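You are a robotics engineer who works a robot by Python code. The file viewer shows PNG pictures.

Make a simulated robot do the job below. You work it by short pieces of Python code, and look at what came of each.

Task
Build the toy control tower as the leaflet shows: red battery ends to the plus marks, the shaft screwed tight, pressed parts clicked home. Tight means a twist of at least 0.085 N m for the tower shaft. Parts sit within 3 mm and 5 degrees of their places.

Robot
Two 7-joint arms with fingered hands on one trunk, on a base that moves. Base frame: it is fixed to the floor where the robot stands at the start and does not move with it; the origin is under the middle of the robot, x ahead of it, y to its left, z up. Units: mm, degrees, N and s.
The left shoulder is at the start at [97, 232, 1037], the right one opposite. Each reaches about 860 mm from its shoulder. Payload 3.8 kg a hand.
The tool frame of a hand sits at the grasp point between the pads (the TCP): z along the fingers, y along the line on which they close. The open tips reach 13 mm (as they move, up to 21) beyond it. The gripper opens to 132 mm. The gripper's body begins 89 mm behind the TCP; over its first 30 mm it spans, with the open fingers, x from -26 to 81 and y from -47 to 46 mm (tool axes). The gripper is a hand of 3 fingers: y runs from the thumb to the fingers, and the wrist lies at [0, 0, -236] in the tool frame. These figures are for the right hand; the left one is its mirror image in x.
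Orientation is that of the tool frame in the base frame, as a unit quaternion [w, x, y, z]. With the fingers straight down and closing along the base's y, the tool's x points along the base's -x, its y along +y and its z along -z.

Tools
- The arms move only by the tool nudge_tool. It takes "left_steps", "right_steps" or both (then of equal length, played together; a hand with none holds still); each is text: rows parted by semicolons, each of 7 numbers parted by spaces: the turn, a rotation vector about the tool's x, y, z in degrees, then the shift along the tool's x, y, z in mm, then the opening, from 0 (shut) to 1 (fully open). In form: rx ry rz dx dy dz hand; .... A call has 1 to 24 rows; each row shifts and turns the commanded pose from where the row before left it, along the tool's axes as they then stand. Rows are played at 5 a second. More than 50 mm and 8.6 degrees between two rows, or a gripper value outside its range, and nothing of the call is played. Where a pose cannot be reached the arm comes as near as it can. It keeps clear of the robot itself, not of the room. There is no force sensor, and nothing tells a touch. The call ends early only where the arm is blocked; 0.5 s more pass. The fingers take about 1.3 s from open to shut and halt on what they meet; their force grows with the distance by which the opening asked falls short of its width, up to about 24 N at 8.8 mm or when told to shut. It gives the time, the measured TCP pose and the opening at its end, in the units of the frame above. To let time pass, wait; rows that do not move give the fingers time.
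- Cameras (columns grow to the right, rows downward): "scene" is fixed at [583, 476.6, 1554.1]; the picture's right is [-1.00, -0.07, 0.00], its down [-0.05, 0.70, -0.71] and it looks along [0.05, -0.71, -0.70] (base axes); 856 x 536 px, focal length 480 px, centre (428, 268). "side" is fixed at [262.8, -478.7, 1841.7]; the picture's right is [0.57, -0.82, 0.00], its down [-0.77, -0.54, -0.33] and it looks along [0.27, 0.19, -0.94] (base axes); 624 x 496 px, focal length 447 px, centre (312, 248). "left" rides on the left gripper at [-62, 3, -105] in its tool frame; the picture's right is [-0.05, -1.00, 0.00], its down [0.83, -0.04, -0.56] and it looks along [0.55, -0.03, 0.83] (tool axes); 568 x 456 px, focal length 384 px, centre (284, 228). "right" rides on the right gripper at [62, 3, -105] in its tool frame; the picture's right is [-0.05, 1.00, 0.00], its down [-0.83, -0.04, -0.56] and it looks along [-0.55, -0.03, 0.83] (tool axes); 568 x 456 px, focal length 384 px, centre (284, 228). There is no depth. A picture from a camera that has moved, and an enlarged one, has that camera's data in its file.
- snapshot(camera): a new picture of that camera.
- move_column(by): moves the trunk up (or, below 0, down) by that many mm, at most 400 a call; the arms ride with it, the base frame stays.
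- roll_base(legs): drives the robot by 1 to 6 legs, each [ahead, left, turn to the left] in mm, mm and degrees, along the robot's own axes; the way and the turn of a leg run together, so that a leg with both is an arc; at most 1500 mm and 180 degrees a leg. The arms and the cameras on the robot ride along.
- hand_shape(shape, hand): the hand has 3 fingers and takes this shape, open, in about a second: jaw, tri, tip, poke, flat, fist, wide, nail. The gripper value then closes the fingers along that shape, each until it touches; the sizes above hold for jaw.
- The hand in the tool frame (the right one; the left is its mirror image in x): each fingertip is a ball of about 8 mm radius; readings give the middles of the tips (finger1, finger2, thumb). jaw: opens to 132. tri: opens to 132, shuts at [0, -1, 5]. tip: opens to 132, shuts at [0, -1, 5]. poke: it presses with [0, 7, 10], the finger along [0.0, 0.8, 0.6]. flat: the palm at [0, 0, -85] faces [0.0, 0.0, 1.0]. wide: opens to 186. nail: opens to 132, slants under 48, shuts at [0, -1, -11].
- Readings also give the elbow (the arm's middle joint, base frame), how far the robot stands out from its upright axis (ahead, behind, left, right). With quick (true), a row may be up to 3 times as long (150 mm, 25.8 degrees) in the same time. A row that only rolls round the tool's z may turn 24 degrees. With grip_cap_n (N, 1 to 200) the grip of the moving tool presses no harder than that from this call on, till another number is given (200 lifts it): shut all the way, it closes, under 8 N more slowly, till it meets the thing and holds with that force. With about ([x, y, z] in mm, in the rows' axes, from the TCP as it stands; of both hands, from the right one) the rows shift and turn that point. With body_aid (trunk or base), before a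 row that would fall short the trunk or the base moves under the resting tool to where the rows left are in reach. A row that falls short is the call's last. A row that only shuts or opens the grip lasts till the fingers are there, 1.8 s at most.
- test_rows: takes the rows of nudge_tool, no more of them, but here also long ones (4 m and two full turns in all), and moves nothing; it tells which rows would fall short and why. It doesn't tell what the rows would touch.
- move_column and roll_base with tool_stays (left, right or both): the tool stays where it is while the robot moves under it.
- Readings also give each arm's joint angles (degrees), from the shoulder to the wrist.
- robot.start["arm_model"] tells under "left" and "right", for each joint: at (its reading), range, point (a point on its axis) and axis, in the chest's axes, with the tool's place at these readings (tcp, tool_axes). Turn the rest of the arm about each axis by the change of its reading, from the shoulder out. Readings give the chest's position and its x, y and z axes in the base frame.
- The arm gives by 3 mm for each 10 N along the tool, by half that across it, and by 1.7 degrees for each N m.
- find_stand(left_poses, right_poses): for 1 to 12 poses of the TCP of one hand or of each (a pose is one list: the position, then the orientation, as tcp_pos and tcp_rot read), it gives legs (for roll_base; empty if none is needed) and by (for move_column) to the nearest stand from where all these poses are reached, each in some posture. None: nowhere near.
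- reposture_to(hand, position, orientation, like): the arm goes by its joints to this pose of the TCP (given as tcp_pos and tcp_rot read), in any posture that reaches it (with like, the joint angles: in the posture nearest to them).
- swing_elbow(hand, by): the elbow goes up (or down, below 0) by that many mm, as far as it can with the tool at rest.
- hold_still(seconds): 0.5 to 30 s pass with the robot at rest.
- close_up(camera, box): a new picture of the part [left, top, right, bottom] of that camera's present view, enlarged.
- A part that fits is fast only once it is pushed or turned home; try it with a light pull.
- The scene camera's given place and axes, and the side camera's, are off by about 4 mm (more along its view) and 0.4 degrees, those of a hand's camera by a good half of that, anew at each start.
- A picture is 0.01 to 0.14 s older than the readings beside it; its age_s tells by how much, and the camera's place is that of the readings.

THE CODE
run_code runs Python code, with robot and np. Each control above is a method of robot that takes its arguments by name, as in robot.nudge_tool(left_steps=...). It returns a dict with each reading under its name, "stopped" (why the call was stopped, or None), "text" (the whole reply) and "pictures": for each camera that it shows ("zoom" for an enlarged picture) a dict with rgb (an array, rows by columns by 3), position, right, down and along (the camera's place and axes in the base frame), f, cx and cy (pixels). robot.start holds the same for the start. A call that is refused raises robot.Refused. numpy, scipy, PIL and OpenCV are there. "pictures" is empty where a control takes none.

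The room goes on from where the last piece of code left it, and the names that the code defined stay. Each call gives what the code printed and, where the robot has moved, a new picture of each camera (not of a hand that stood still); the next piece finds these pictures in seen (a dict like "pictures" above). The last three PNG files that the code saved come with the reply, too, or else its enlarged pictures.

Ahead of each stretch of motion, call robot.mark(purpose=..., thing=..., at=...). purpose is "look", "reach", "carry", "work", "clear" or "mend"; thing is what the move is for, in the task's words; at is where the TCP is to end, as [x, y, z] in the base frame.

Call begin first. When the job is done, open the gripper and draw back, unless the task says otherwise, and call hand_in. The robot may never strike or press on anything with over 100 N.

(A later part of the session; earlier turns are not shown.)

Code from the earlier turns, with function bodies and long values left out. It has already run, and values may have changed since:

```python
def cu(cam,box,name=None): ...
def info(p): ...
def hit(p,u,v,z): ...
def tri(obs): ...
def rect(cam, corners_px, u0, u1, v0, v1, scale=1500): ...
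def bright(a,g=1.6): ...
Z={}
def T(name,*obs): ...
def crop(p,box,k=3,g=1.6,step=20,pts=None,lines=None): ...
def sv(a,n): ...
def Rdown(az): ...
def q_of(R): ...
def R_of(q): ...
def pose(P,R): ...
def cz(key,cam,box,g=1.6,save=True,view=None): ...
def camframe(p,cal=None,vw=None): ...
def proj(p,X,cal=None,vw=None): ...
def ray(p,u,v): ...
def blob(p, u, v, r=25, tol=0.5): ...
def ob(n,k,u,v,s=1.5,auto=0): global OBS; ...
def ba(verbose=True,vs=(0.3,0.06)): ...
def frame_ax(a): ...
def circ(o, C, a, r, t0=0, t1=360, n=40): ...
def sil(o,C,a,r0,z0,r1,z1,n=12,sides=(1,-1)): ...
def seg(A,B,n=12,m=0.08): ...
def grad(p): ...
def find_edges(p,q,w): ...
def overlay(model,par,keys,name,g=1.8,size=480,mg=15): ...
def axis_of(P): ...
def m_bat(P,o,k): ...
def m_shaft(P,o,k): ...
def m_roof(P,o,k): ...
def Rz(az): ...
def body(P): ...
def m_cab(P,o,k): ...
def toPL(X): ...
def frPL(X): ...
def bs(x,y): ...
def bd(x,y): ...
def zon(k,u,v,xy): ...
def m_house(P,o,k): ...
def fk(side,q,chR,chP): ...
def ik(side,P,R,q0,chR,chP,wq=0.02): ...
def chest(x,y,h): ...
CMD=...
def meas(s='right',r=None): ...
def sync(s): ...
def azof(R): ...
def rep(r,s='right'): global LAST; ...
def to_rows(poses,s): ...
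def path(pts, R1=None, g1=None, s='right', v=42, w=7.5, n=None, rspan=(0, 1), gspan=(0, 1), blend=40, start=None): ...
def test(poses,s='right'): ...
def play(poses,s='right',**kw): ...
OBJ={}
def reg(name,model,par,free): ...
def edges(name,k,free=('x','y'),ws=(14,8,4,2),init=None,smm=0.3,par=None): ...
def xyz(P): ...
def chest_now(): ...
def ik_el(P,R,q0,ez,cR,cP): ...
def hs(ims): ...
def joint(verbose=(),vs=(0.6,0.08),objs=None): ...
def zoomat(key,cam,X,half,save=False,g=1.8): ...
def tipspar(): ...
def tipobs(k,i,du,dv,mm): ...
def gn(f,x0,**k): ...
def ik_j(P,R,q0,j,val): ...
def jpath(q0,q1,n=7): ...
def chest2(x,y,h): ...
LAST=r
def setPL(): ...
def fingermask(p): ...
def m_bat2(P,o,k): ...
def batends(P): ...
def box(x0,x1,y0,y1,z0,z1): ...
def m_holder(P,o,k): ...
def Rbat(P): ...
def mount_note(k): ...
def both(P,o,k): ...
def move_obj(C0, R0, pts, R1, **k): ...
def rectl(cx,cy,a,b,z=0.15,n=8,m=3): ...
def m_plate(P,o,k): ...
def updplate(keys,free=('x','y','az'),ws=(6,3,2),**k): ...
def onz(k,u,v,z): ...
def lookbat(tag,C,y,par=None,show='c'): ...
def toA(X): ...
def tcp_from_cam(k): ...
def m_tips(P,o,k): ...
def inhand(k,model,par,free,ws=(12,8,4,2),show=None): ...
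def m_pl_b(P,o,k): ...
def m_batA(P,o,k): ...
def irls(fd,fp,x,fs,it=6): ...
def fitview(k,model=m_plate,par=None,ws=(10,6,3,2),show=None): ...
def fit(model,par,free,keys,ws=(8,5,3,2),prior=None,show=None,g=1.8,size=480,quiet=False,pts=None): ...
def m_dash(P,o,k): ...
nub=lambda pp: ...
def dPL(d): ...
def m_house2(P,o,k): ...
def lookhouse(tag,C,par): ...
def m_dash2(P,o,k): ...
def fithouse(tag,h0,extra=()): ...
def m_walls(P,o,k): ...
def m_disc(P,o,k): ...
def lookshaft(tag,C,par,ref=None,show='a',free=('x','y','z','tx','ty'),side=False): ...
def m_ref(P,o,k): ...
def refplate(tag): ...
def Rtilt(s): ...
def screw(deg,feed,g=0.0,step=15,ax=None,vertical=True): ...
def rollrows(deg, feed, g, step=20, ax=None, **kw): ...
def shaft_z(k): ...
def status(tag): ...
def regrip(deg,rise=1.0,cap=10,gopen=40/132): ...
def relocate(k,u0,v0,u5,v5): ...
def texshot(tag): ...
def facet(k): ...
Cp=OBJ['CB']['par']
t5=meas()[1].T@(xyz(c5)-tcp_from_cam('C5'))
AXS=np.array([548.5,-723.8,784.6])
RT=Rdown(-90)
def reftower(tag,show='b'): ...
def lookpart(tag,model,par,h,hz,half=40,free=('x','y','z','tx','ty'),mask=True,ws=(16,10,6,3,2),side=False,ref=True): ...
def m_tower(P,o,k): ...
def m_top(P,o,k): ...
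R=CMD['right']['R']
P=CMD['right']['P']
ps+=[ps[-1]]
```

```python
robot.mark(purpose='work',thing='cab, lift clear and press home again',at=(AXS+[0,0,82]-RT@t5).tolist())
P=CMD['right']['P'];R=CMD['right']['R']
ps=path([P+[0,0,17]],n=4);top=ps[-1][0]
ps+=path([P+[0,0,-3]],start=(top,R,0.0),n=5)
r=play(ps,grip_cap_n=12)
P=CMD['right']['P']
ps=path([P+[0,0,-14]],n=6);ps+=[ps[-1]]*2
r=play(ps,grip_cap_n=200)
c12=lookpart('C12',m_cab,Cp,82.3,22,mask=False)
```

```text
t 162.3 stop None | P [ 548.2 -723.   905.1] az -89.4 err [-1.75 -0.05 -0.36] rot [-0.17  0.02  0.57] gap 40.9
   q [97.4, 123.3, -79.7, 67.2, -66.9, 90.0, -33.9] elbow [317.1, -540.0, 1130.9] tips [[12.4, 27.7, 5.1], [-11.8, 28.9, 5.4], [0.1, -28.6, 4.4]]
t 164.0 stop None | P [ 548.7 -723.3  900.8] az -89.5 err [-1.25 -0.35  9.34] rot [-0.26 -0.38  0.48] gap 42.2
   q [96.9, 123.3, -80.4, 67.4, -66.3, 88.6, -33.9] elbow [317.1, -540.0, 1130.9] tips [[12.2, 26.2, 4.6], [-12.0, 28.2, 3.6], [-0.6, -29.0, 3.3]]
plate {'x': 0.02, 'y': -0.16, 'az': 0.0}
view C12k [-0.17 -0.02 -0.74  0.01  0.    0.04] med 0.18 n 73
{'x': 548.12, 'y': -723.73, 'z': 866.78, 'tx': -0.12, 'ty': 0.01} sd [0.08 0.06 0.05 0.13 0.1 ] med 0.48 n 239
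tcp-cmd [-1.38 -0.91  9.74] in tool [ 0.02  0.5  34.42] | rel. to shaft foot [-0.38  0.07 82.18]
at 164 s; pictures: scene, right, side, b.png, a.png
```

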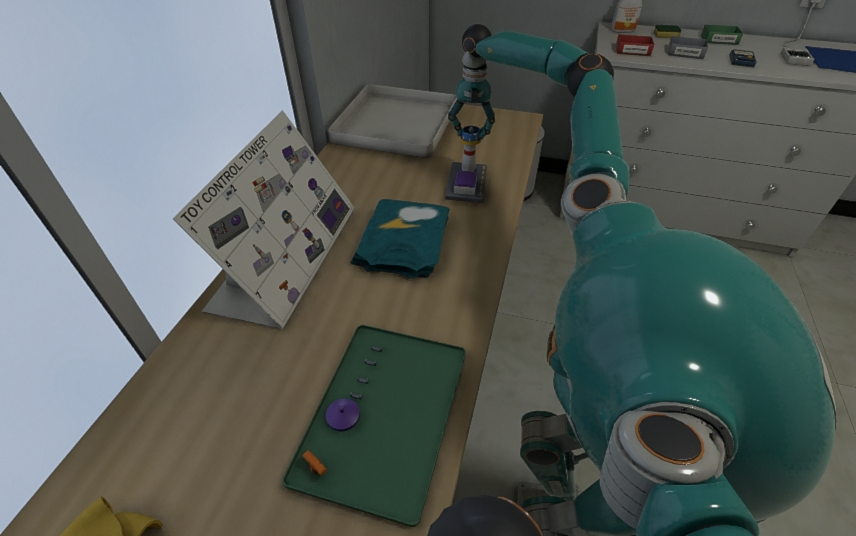

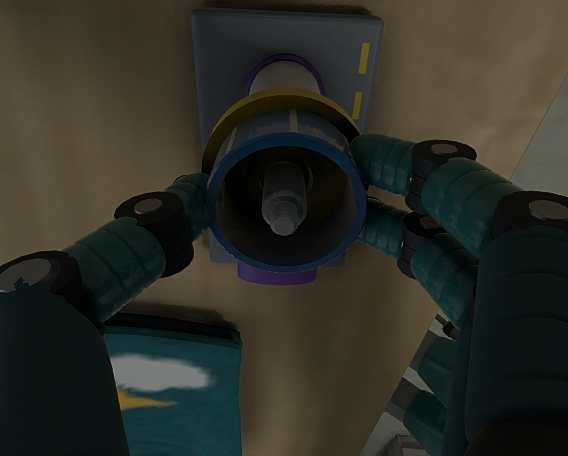

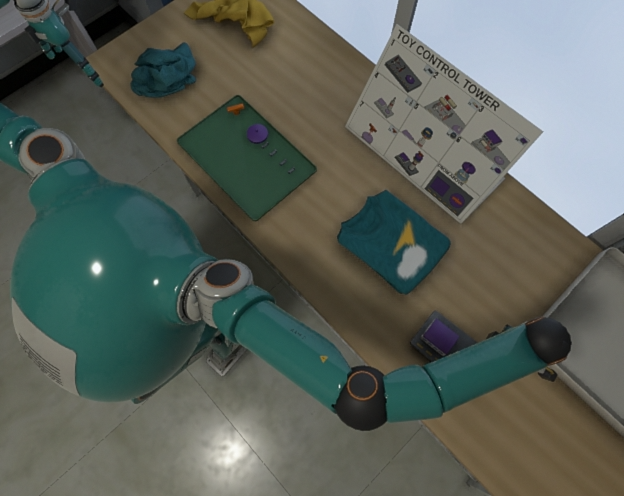

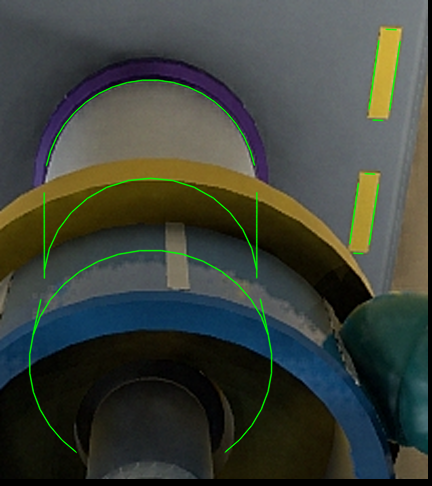

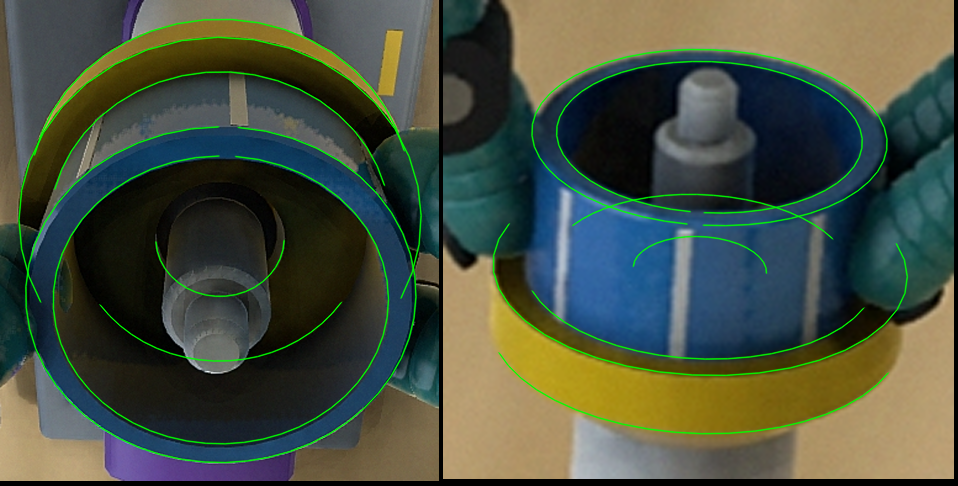

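```python
robot.mark(purpose='work',thing='cab, light pull to check the fit',at=(AXS+[0,0,84]-RT@t5).tolist())
P=CMD['right']['P']
ps=path([P+[0,0,11.0]],n=4);ps+=[ps[-1]];ps+=path([P+[0,0,15.0]],n=3,start=ps[-1]);ps+=[ps[-1]]
r=play(ps,grip_cap_n=3)
c13=lookpart('C13',m_cab,Cp,83.3,22,mask=False)
```

```text
t 166.0 stop None | P [ 548.6 -723.1  905. ] az -89.4 err [-1.35 -0.15 -1.46] rot [-0.09  0.1   0.57] gap 42.4
   q [96.6, 123.2, -79.1, 67.1, -66.7, 90.1, -33.8] elbow [319.0, -539.7, 1134.1] tips [[12.6, 28.2, 4.4], [-12.7, 28.9, 4.3], [0.1, -30.6, 3.8]]
plate {'x': 0.01, 'y': -0.14, 'az': -0.01}
view C13k [ 0.02 -0.54 -0.87  0.02  0.    0.04] med 0.14 n 73
{'x': 548.86, 'y': -723.81, 'z': 868.5, 'tx': -0.81, 'ty': 0.71} sd [0.07 0.06 0.05 0.14 0.11] med 0.49 n 235
tcp-cmd [-0.66 -1.02 -1.09] in tool [ 0.1   0.16 36.87] | rel. to shaft foot [ 0.36 -0.01 83.9 ]
at 166 s; pictures: scene, right, side, b.png, a.png
```

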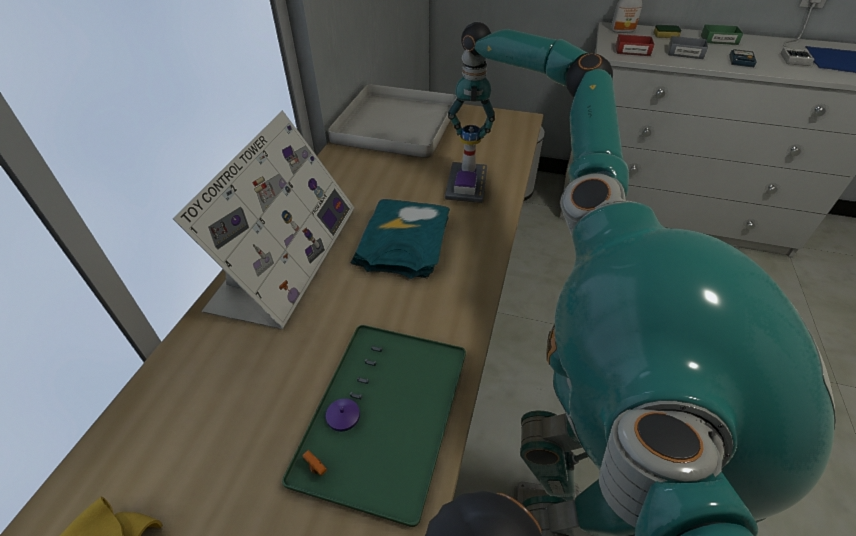

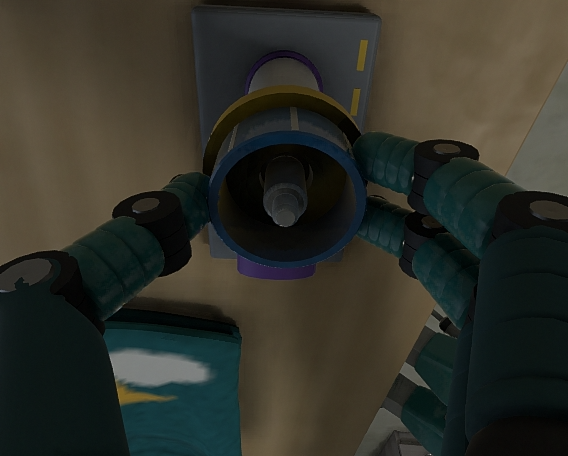

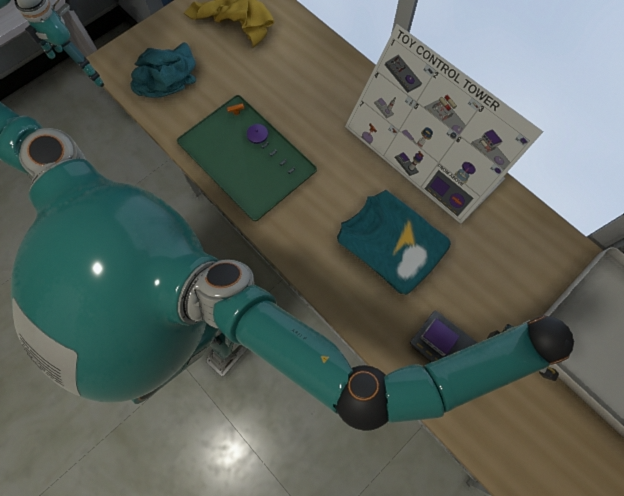

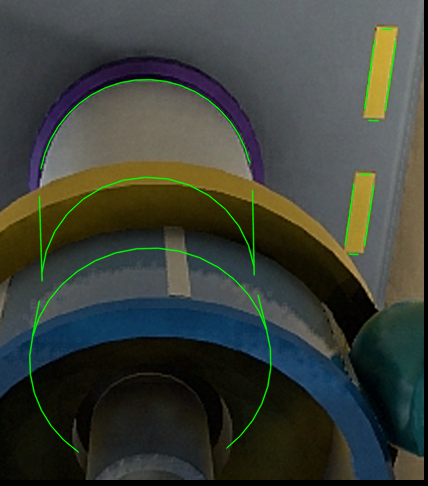

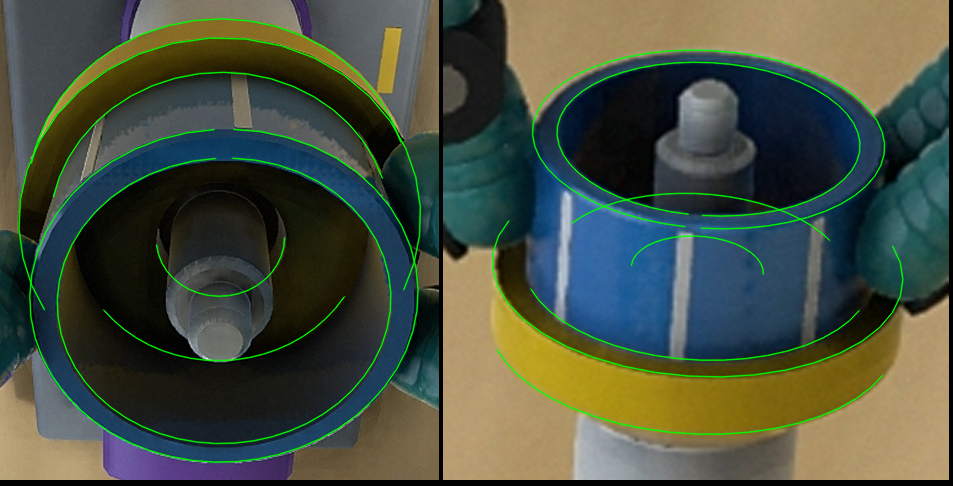

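```python
robot.mark(purpose='clear',thing='cab',at=(AXS+[0,0,170]).tolist())
P,R=CMD['right']['P']+[-0.2,0,-2.6],CMD['right']['R']
r=play([(P,R,0.0),(P,R,0.0),(P,R,62/132)])
Rp_=OBJ['RF']['par'];Rp_=fit(m_roof,Rp_,['x','y','z'],['roof_sc','roof_sd'],ws=(3,2));RR=Rdown(-150);GR=xyz(Rp_)+[0,0,13]-RR@[0,1.2,0]
robot.mark(purpose='reach',thing='roof',at=GR.tolist())
OFFT=np.array([-3,0.5,-1])
ps=path([P+[0,0,52],P+[25,120,52],GR-OFFT+[-15,-60,85],GR-OFFT+[0,0,26]],RR,g1=72/132,blend=40,v=48,rspan=(.12,.8),gspan=(.0,.5))
if test(ps):
    r=play(ps+[ps[-1]])
    zoomat('R4','right',xyz(Rp_)+[0,0,10],55,True,2.2);zoomat('Ps4','scene',AXS+[0,0,70],70,True,2.0);zoomat('Pd4','side',AXS+[0,0,70],65,False,1.7)
    fingermask(Z['R4']);fitview('R4',m_roof,Rp_,show='a');Pt=tcp_from_cam('R4');tc=meas()[1].T@(xyz(Rp_)-Pt);print(Pt-CMD['right']['P'],'roof in tool',tc)
    c=fit(m_cab,dict(c12,tx=0,ty=0),['x','y','z','tx','ty'],['Ps4','Pd4'],ws=(5,3,2));print('cab',xyz(c)-AXS)
```

```text
t 167.5 stop None | P [ 549.  -721.7  902.7] az -89.4 err [-0.75  1.25 -1.16] rot [-0.09  0.1   0.57] gap 60.9
   q [96.5, 123.4, -79.6, 67.3, -66.4, 89.5, -33.9] elbow [315.6, -539.1, 1128.4] tips [[13.0, 38.0, 4.3], [-11.5, 39.0, 5.7], [0.1, -39.7, 3.9]]
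{'x': 764.47, 'y': 58.29, 'z': 763.83} sd [0.02 0.02 0.04] med 0.15 n 183
21 rows: every row is in reach
right fingertips at the last pose, as now bent (base frame): [[732.0, 87.0, 799.0], [753.0, 99.0, 798.0], [783.0, 24.0, 800.0]]
t 172.1 stop None | P [764.1  57.8 803. ] az -149.7 err [-3.97  1.05 -0.83] rot [-0.2   0.3   0.27] gap 71.3
   q [118.0, 26.4, -70.8, 77.7, -92.3, 93.9, 134.3] elbow [655.8, -219.3, 1022.5] tips [[11.9, 43.8, 4.7], [-11.6, 43.0, 4.9], [-0.2, -43.8, 3.6]]
view R4 [-0.51  1.66  0.26 -0.05 -0.02 -0.  ] med 0.13 n 62
[-4.12  1.7  -0.48] roof in tool [-0.62 -0.39 39.52]
{'x': 547.83, 'y': -722.98, 'z': 866.9, 'tx': 0.56, 'ty': -0.44} sd [0.1  0.1  0.08 0.17 0.17] med 0.35 n 260
cab [-0.67  0.82 82.3 ]
at 172 s; pictures: scene, right, side, R4.png, Ps4.png, a.png
```

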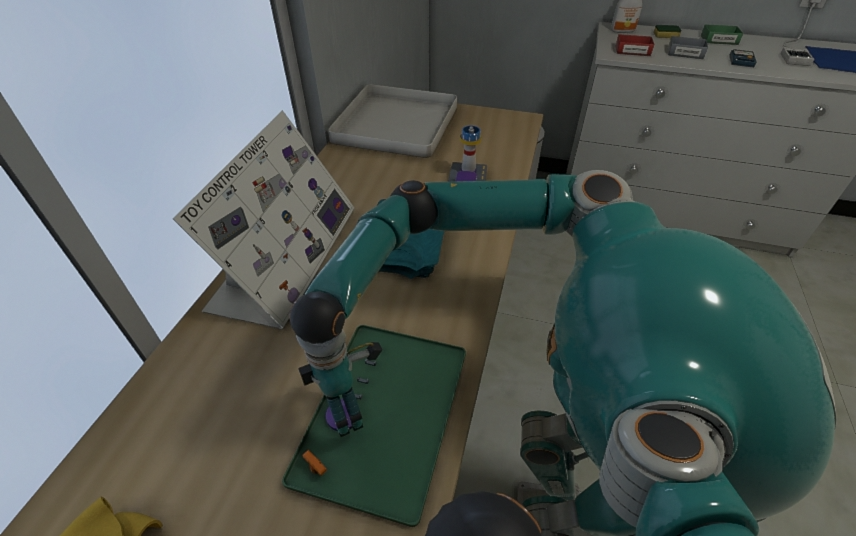

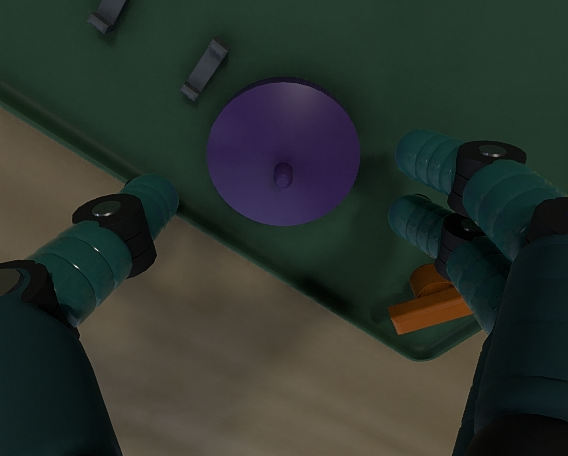

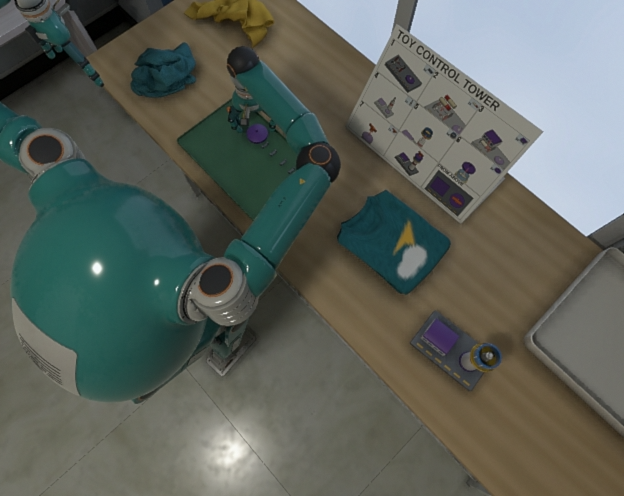

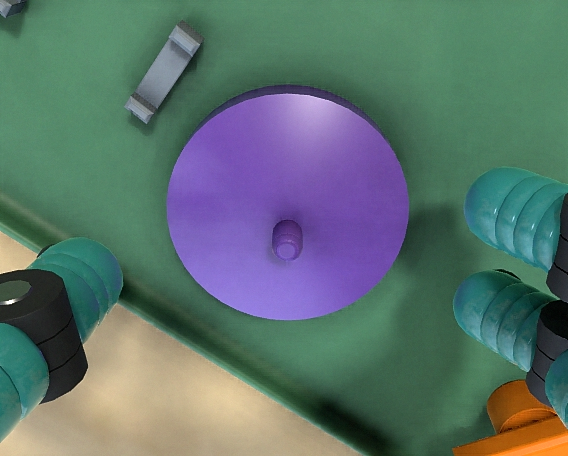

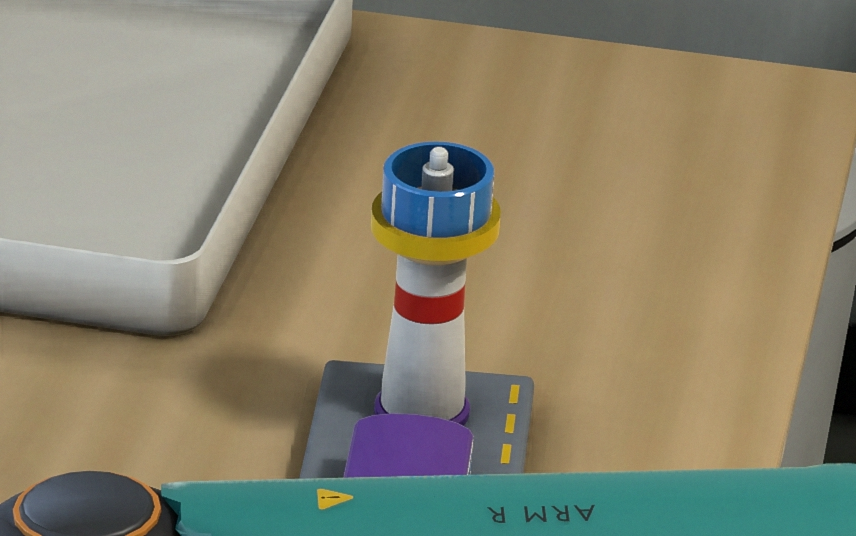

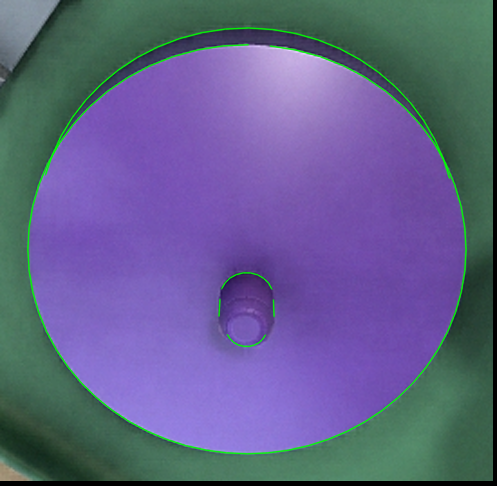

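```python
import inspect
from PIL import Image
r=robot.snapshot(camera='right');Image.fromarray(r['pictures']['right']['rgb']).resize((1136,912)).save('/tmp/now_r.png')
zoomat('rad_sc2','scene',[789.5,155,782],45,True);zoomat('rad_sd2','side',[789.5,155,782],45,True)
```

```text
at 172 s; pictures: now_r.png, rad_sc2.png, rad_sd2.png
```

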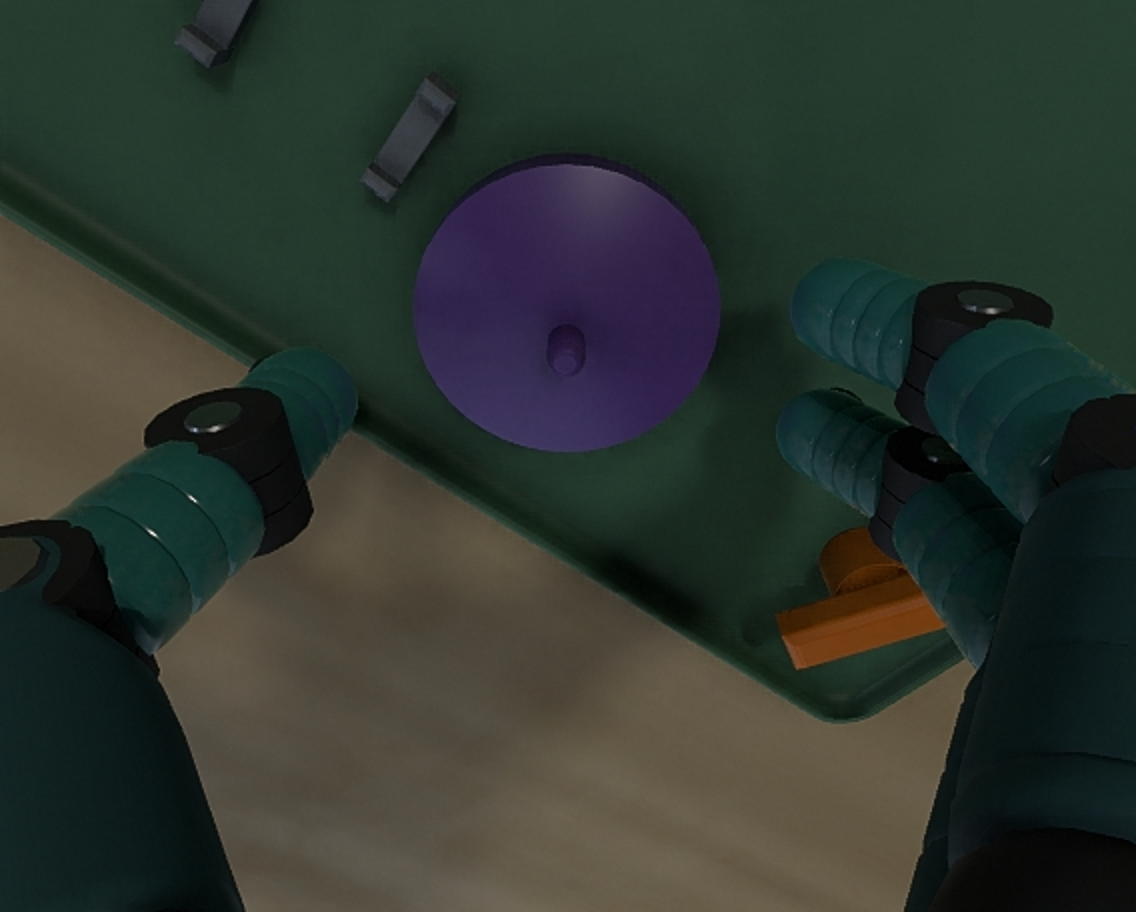

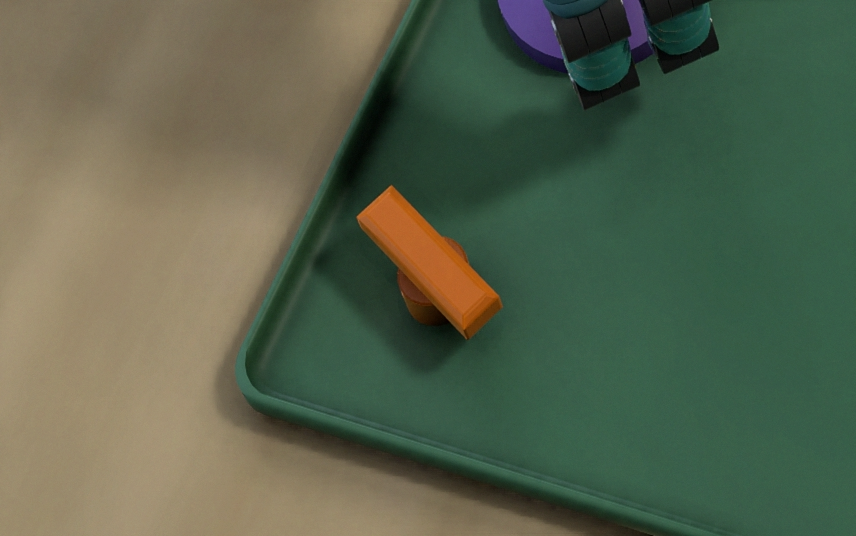

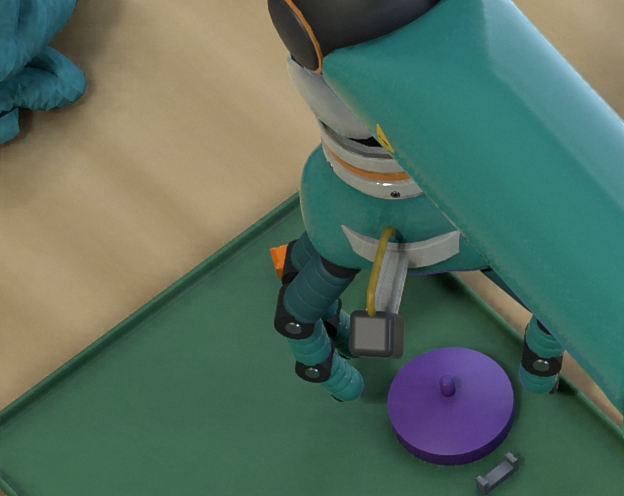

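```python
p=dict(robot.snapshot(camera='right')['pictures']['right'],cam='right');p['view']='right_'+'_'.join('%.0f'%v for v in p['position'])
a=hit(p,100/2,240/2,763.7);b=hit(p,700/2,612/2,763.7);print(a,b)
d=(b-a)/np.linalg.norm(b-a);n=np.array([-d[1],d[0],0])
R=CMD['right']['R'];C=xyz(Rp_)
for nm,t in (('thumb',[0,-44,0]),('f1',[12,42,0]),('f2',[-12,42,0])):
    X=C+R@np.array(t);print(nm,X,abs((X-a)@n))
print(LAST['right_fingertips'],LAST['right_finger_gap'])
P1=CMD['right']['P']+R@(tc-np.array([0,1.2,12.6]));print(P1)
ps=path([P1],g1=66/132,v=14);ps.append(ps[-1]);test(ps)
```

```text
[793.76 -28.23 763.7 ] [825.13 129.02 763.7 ]
thumb [786.47  20.18 763.83] 16.62202007233627
f1 [733.08  88.66 763.83] 82.37993002535532
f2 [753.86 100.66 763.83] 64.34472973857164
[[11.9, 43.8, 4.7], [-11.6, 43.0, 4.9], [-0.2, -43.8, 3.6]] 71.3
[769.4   55.68 776.91]
3 rows: every row is in reach
right fingertips at the last pose, as now bent (base frame): [[732.0, 89.0, 772.0], [752.0, 101.0, 772.0], [786.0, 20.0, 773.0]]
at 172 s; pictures: scene, side
```

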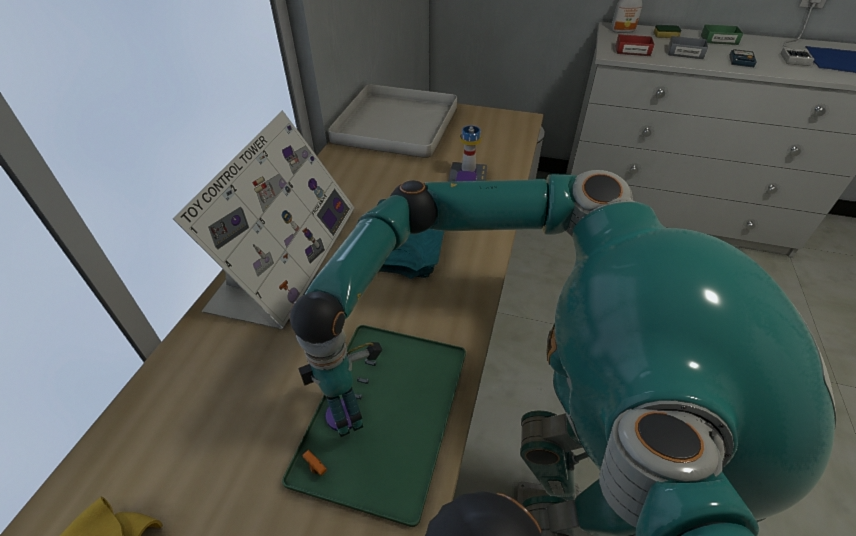

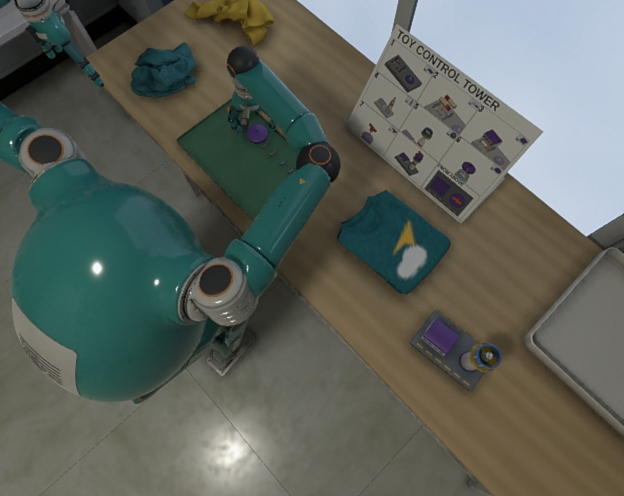

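```python
robot.mark(purpose='reach',thing='roof',at=[765,57,777])
ps=path([P1],g1=66/132,v=12);ps.append(ps[-1])
ps+=[(ps[-1][0],ps[-1][1],0.0)]*3
r=play(ps,grip_cap_n=6)
zoomat('RG','right',xyz(Rp_)+[0,0,12],48,True)
b,t=inhand('RG',m_roof,dict(Rp_,tx=0,ty=0),['x','y','z','tx','ty'],show='a');print({k:round(b[k],2) for k in('x','y','z','tx','ty')},t,tcp_from_cam('RG'))
```

```text
t 174.5 stop None | P [762.5  57.2 778.8] az -149.7 err [-6.9   1.52  1.89] rot [0.16 0.28 0.27] gap 52.8
   q [115.7, 26.3, -71.9, 78.1, -94.1, 91.6, 134.2] elbow [656.5, -223.0, 1003.9] tips [[11.9, 35.3, 4.1], [-11.7, 34.7, 5.1], [0.0, -34.9, 3.1]]
{'x': 764.76, 'y': 59.23, 'z': 772.25, 'tx': -13.08, 'ty': -6.7} [-1.68  1.5   5.69] [764.09  57.07 777.95]
at 174 s; pictures: scene, right, side, RG.png, a.png
```

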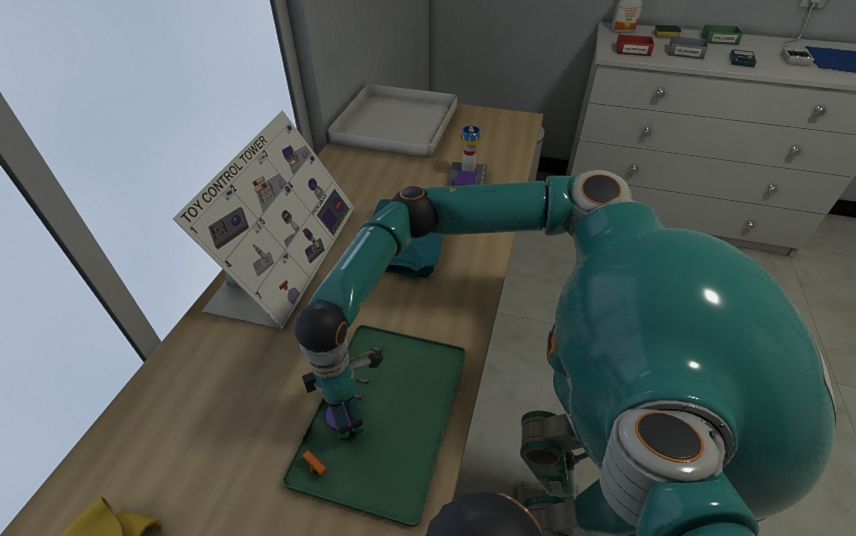

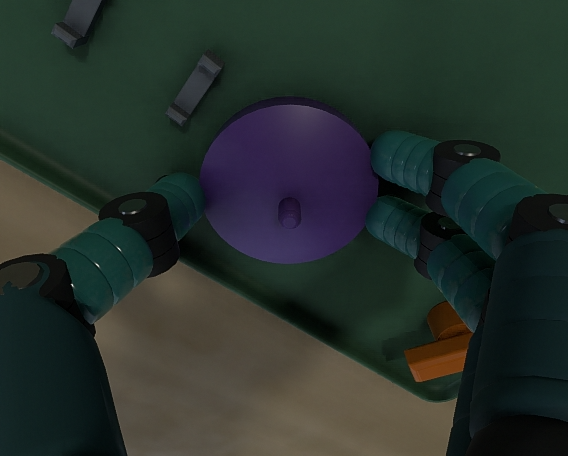

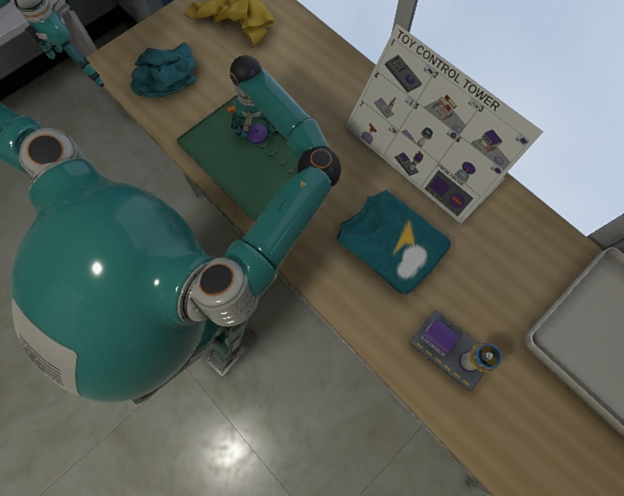

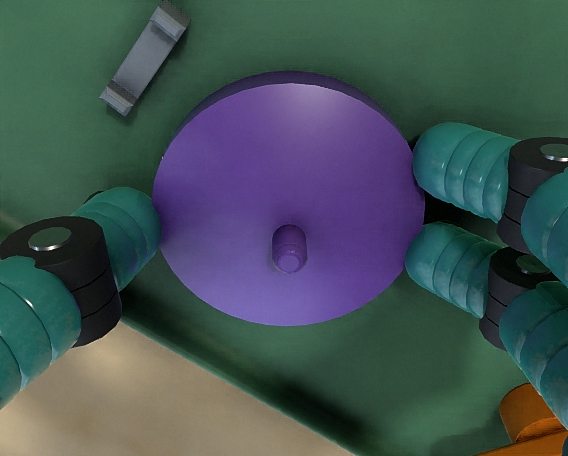

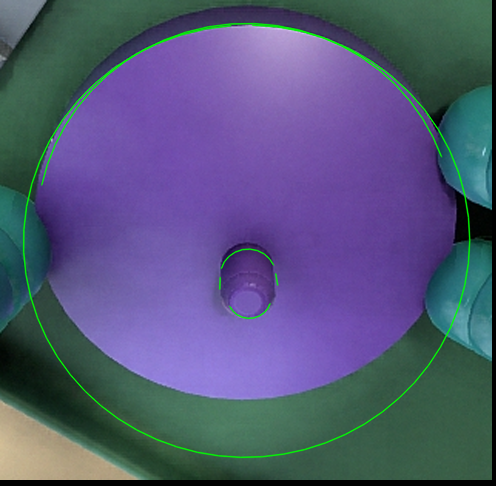

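```python
b=fit(m_roof,dict(Rp_,tx=0,ty=0),['x','y'],['RG'],ws=(8,5,3,2),g=2.2)
b=fit(m_roof,b,['x','y','z','tx','ty'],['RG'],ws=(3,2),show='a',g=2.2)
Pt=tcp_from_cam('RG');R=meas()[1];print(Pt,R.T@(xyz(b)-Pt))
for t in LAST['right_fingertips']: print(Pt+R@np.array(t)-xyz(b))
```

```text
{'x': 763.78, 'y': 58.79} sd [0.04 0.05] med 0.19 n 55
{'x': 763.83, 'y': 58.7, 'z': 763.64, 'tx': 0.03, 'ty': 0.4} sd [0.09 0.11 0.26 0.42 0.39] med 0.12 n 59
[764.09  57.07 777.95] [-0.63  1.47 14.32]
[-27.83  22.87  10.42]
[-7.15 34.25  9.35]
[ 17.84 -31.76  11.04]
at 174 s; pictures: a.png
```

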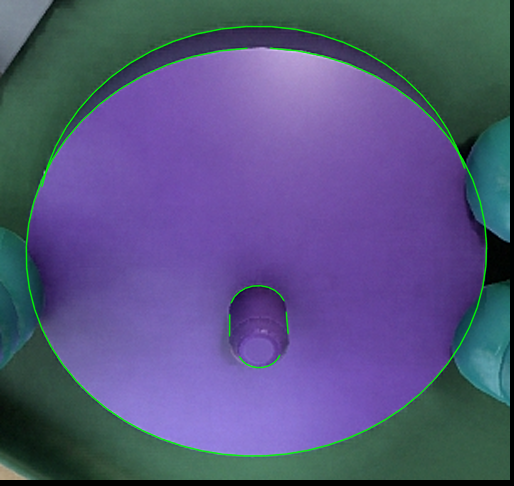

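```python
Pc=CMD['right']['P'];R=CMD['right']['R']
P2=Pc+[0.8,0,-4.2]
r=play([(Pc+(P2-Pc)*.5,R,0.),(P2,R,0.),(P2,R,0.)],grip_cap_n=1)
r=play([(P2,R,0.)]*2,grip_cap_n=7)
zoomat('RG2','right',xyz(Rp_)+[0,0,12],48,False);fingermask(Z['RG2'])
b=fit(m_roof,b,['x','y'],['RG2'],ws=(8,5,3,2),g=2.2)
b=fit(m_roof,b,['x','y','z','tx','ty'],['RG2'],ws=(3,2),show='a',g=2.2)
Pt=tcp_from_cam('RG2');R=meas()[1];tr=R.T@(xyz(b)-Pt);print(Pt,tr)
for t in LAST['right_fingertips']: print(Pt+R@np.array(t)-xyz(b))
```

```text
t 175.3 stop None | P [762.6  57.5 778.4] az -149.7 err [-7.6   1.82  5.69] rot [0.08 0.14 0.27] gap 52.7
   q [115.7, 26.1, -72.0, 77.8, -94.2, 91.6, 134.1] elbow [656.5, -219.7, 1008.2] tips [[11.9, 35.3, 4.1], [-11.7, 34.7, 5.1], [0.0, -34.9, 3.1]]
t 176.0 stop None | P [762.7  57.7 778.4] az -149.6 err [-7.5   2.02  5.69] rot [0.16 0.28 0.38] gap 52.9
   q [115.6, 26.1, -72.0, 77.8, -94.2, 91.5, 134.0] elbow [656.5, -219.7, 1008.2] tips [[11.9, 35.3, 4.1], [-11.7, 34.7, 5.1], [0.0, -34.9, 3.1]]
{'x': 764.1, 'y': 58.94} sd [0.04 0.04] med 0.23 n 62
{'x': 764.17, 'y': 59.13, 'z': 763.42, 'tx': -0.04, 'ty': -0.16} sd [0.09 0.1  0.19 0.28 0.28] med 0.14 n 60
[764.14  57.58 777.55] [-0.85  1.25 14.13]
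[-28.17  22.9   10.23]
[-7.51 34.32  9.16]
[ 17.6  -31.65  10.85]
at 176 s; pictures: scene, side, a.png
```

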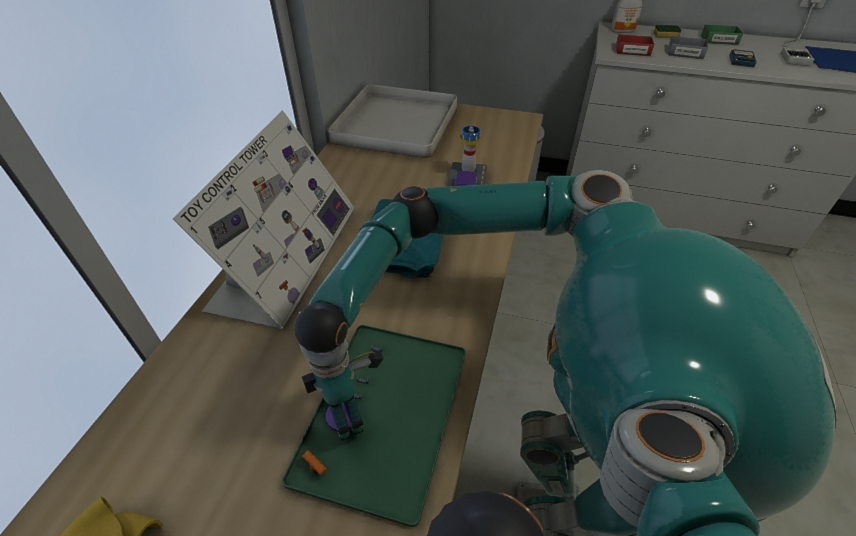

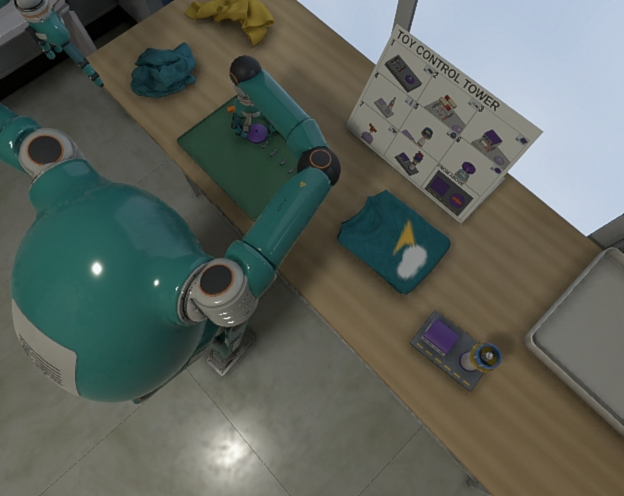

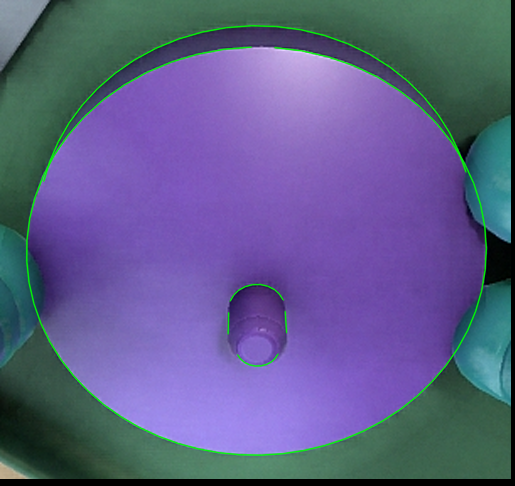

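```python
robot.mark(purpose='carry',thing='roof',at=[548,-724,935])
R=CMD['right']['R'];P2=CMD['right']['P'].copy()
ps=[(P2+[0,0,d],R,0.) for d in(4,8,14,22,30,34)]
r=play(ps,grip_cap_n=5)
def roofinhand(key,tr,show='a'):
    P,R=meas();C=P+R@tr
    zoomat(key,'right',C+[0,0,12],48,False);fingermask(Z[key])
    Pt=tcp_from_cam(key);C=Pt+R@tr;a=-R[:,2]
    b=dict(Rp_,x=C[0],y=C[1],z=C[2],tx=np.degrees(np.arctan(a[0]/a[2])),ty=np.degrees(np.arctan(a[1]/a[2])))
    b=fit(m_roof,b,['x','y'],[key],ws=(8,5,3,2),g=2.2,quiet=True)
    b=fit(m_roof,b,['x','y','z','tx','ty'],[key],ws=(4,3,2),show=show,g=2.2)
    t=R.T@(xyz(b)-Pt);print('tcp',Pt,'tcp-cmd',Pt-CMD['right']['P'],'in tool',t,'axis in tool',R.T@axis_of(b));return b,t
b,tr2=roofinhand('RG3',tr)
```

```text
t 177.7 stop None | P [765.2  57.6 807.3] az -149.7 err [-5.    1.92  0.59] rot [-0.17  0.19  0.27] gap 52.2
   q [118.2, 26.6, -70.5, 77.6, -92.2, 94.1, 134.1] elbow [656.1, -220.3, 1024.4] tips [[11.9, 35.3, 4.1], [-11.7, 34.7, 5.1], [0.0, -34.9, 3.1]]
{'x': 766.57, 'y': 59.23, 'z': 791.4, 'tx': -0.03, 'ty': 0.53} sd [0.1  0.1  0.17 0.2  0.27] med 0.09 n 64
tcp [766.55  57.56 806.07] tcp-cmd [-3.65  1.89 -0.64] in tool [-0.91  1.44 14.66] axis in tool [ 0.    0.01 -1.  ]
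at 178 s; pictures: scene, right, side, a.png
```

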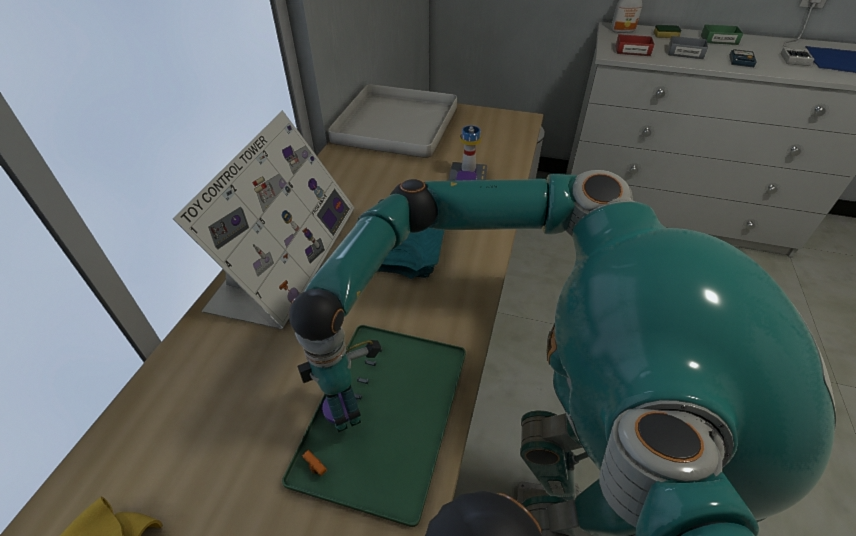

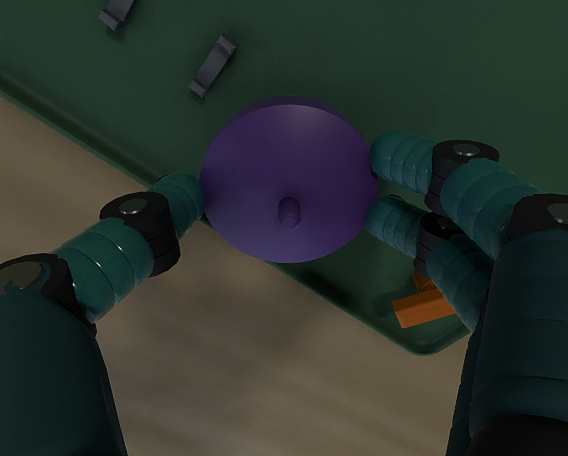

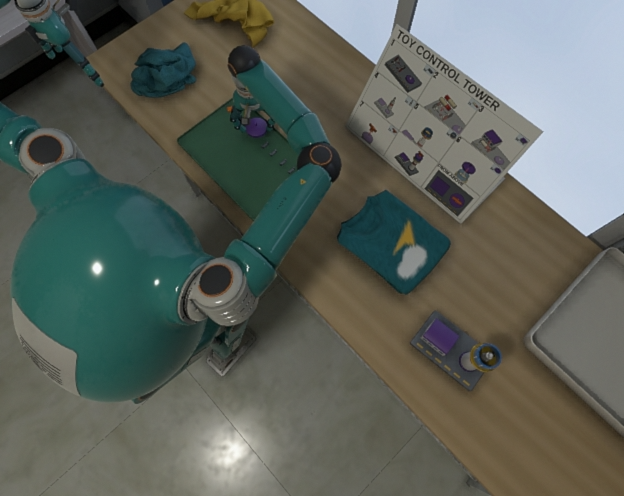

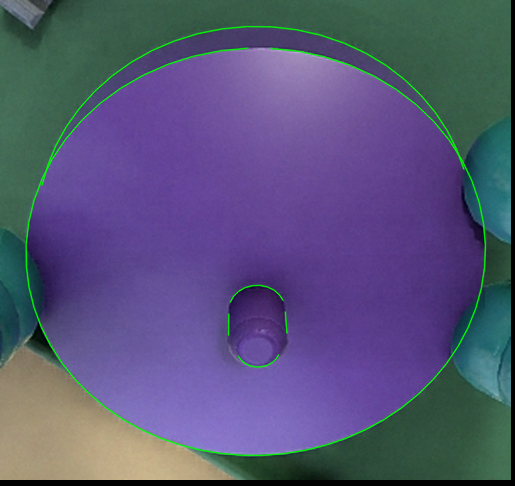

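```python
r=robot.hold_still(seconds=1.5);rep(r)
b,tr3=roofinhand('RG4',tr2)
```

```text
t 179.2 stop None | P [765.   57.9 807.1] az -149.7 err [-5.2   2.22  0.39] rot [-0.17  0.19  0.27] gap 52.2
   q [118.2, 26.6, -70.5, 77.6, -92.2, 94.1, 134.1] elbow [656.1, -220.3, 1024.4] tips [[11.9, 35.3, 4.1], [-11.7, 34.7, 5.1], [0.0, -34.9, 3.1]]
{'x': 766.48, 'y': 59.46, 'z': 791.11, 'tx': -0.1, 'ty': 0.48} sd [0.12 0.09 0.19 0.22 0.26] med 0.11 n 61
tcp [766.46  57.76 805.87] tcp-cmd [-3.75  2.09 -0.84] in tool [-0.94  1.47 14.76] axis in tool [ 0.    0.01 -1.  ]
at 179 s; pictures: scene, side, a.png
```

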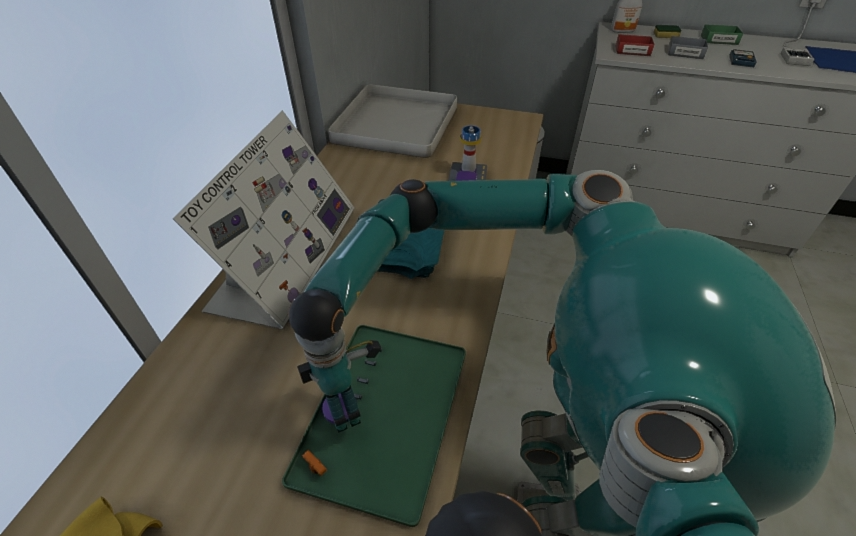

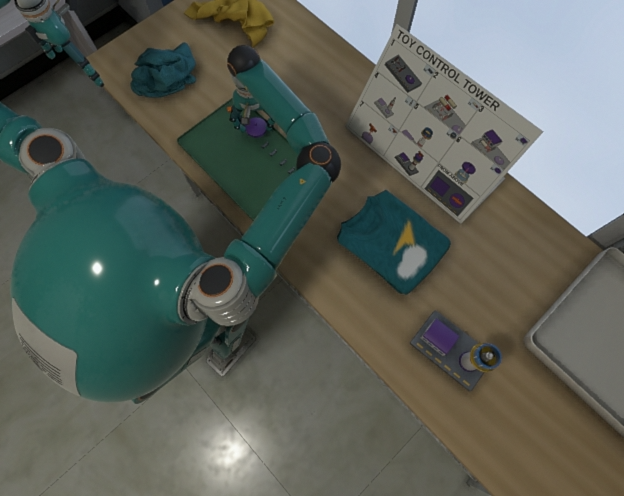

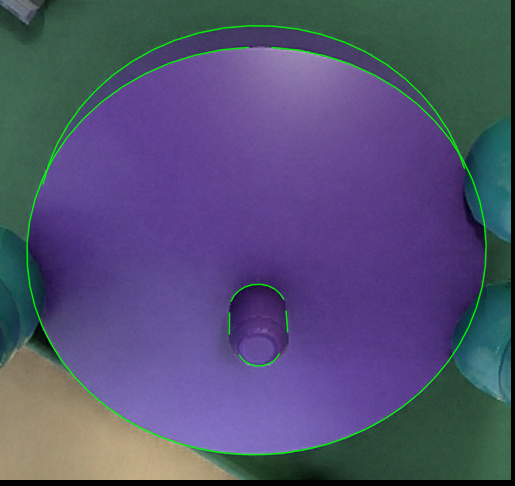

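```python
RT=Rdown(-90);offT=np.array([-1,-1.2,-.6])
Pg=AXS+[0,0,139]-RT@tr3-offT;print(Pg)
Pc=CMD['right']['P']
ps=path([Pc+[-18,-30,45],Pg+[25,130,22],Pg+[0,0,16],Pg],RT,v=46,blend=70,rspan=(.05,.85));ps.append(ps[-1])
if test(ps):
    print(len(ps),np.array([p[0] for p in ps])[-8:])
```

```text
[ 550.97 -723.54  938.96]
22 rows: every row is in reach
right fingertips at the last pose, as now bent (base frame): [[516.0, -736.0, 932.0], [515.0, -712.0, 932.0], [586.0, -723.0, 933.0]]
22 [[ 598.13 -515.67  947.22]
 [ 586.4  -558.06  953.88]
 [ 575.71 -601.06  957.73]
 [ 566.24 -644.52  958.41]
 [ 557.78 -688.1   955.81]
 [ 552.04 -717.95  949.57]
 [ 550.97 -723.54  938.96]
 [ 550.97 -723.54  938.96]]
at 179 s; pictures: scene, side
```

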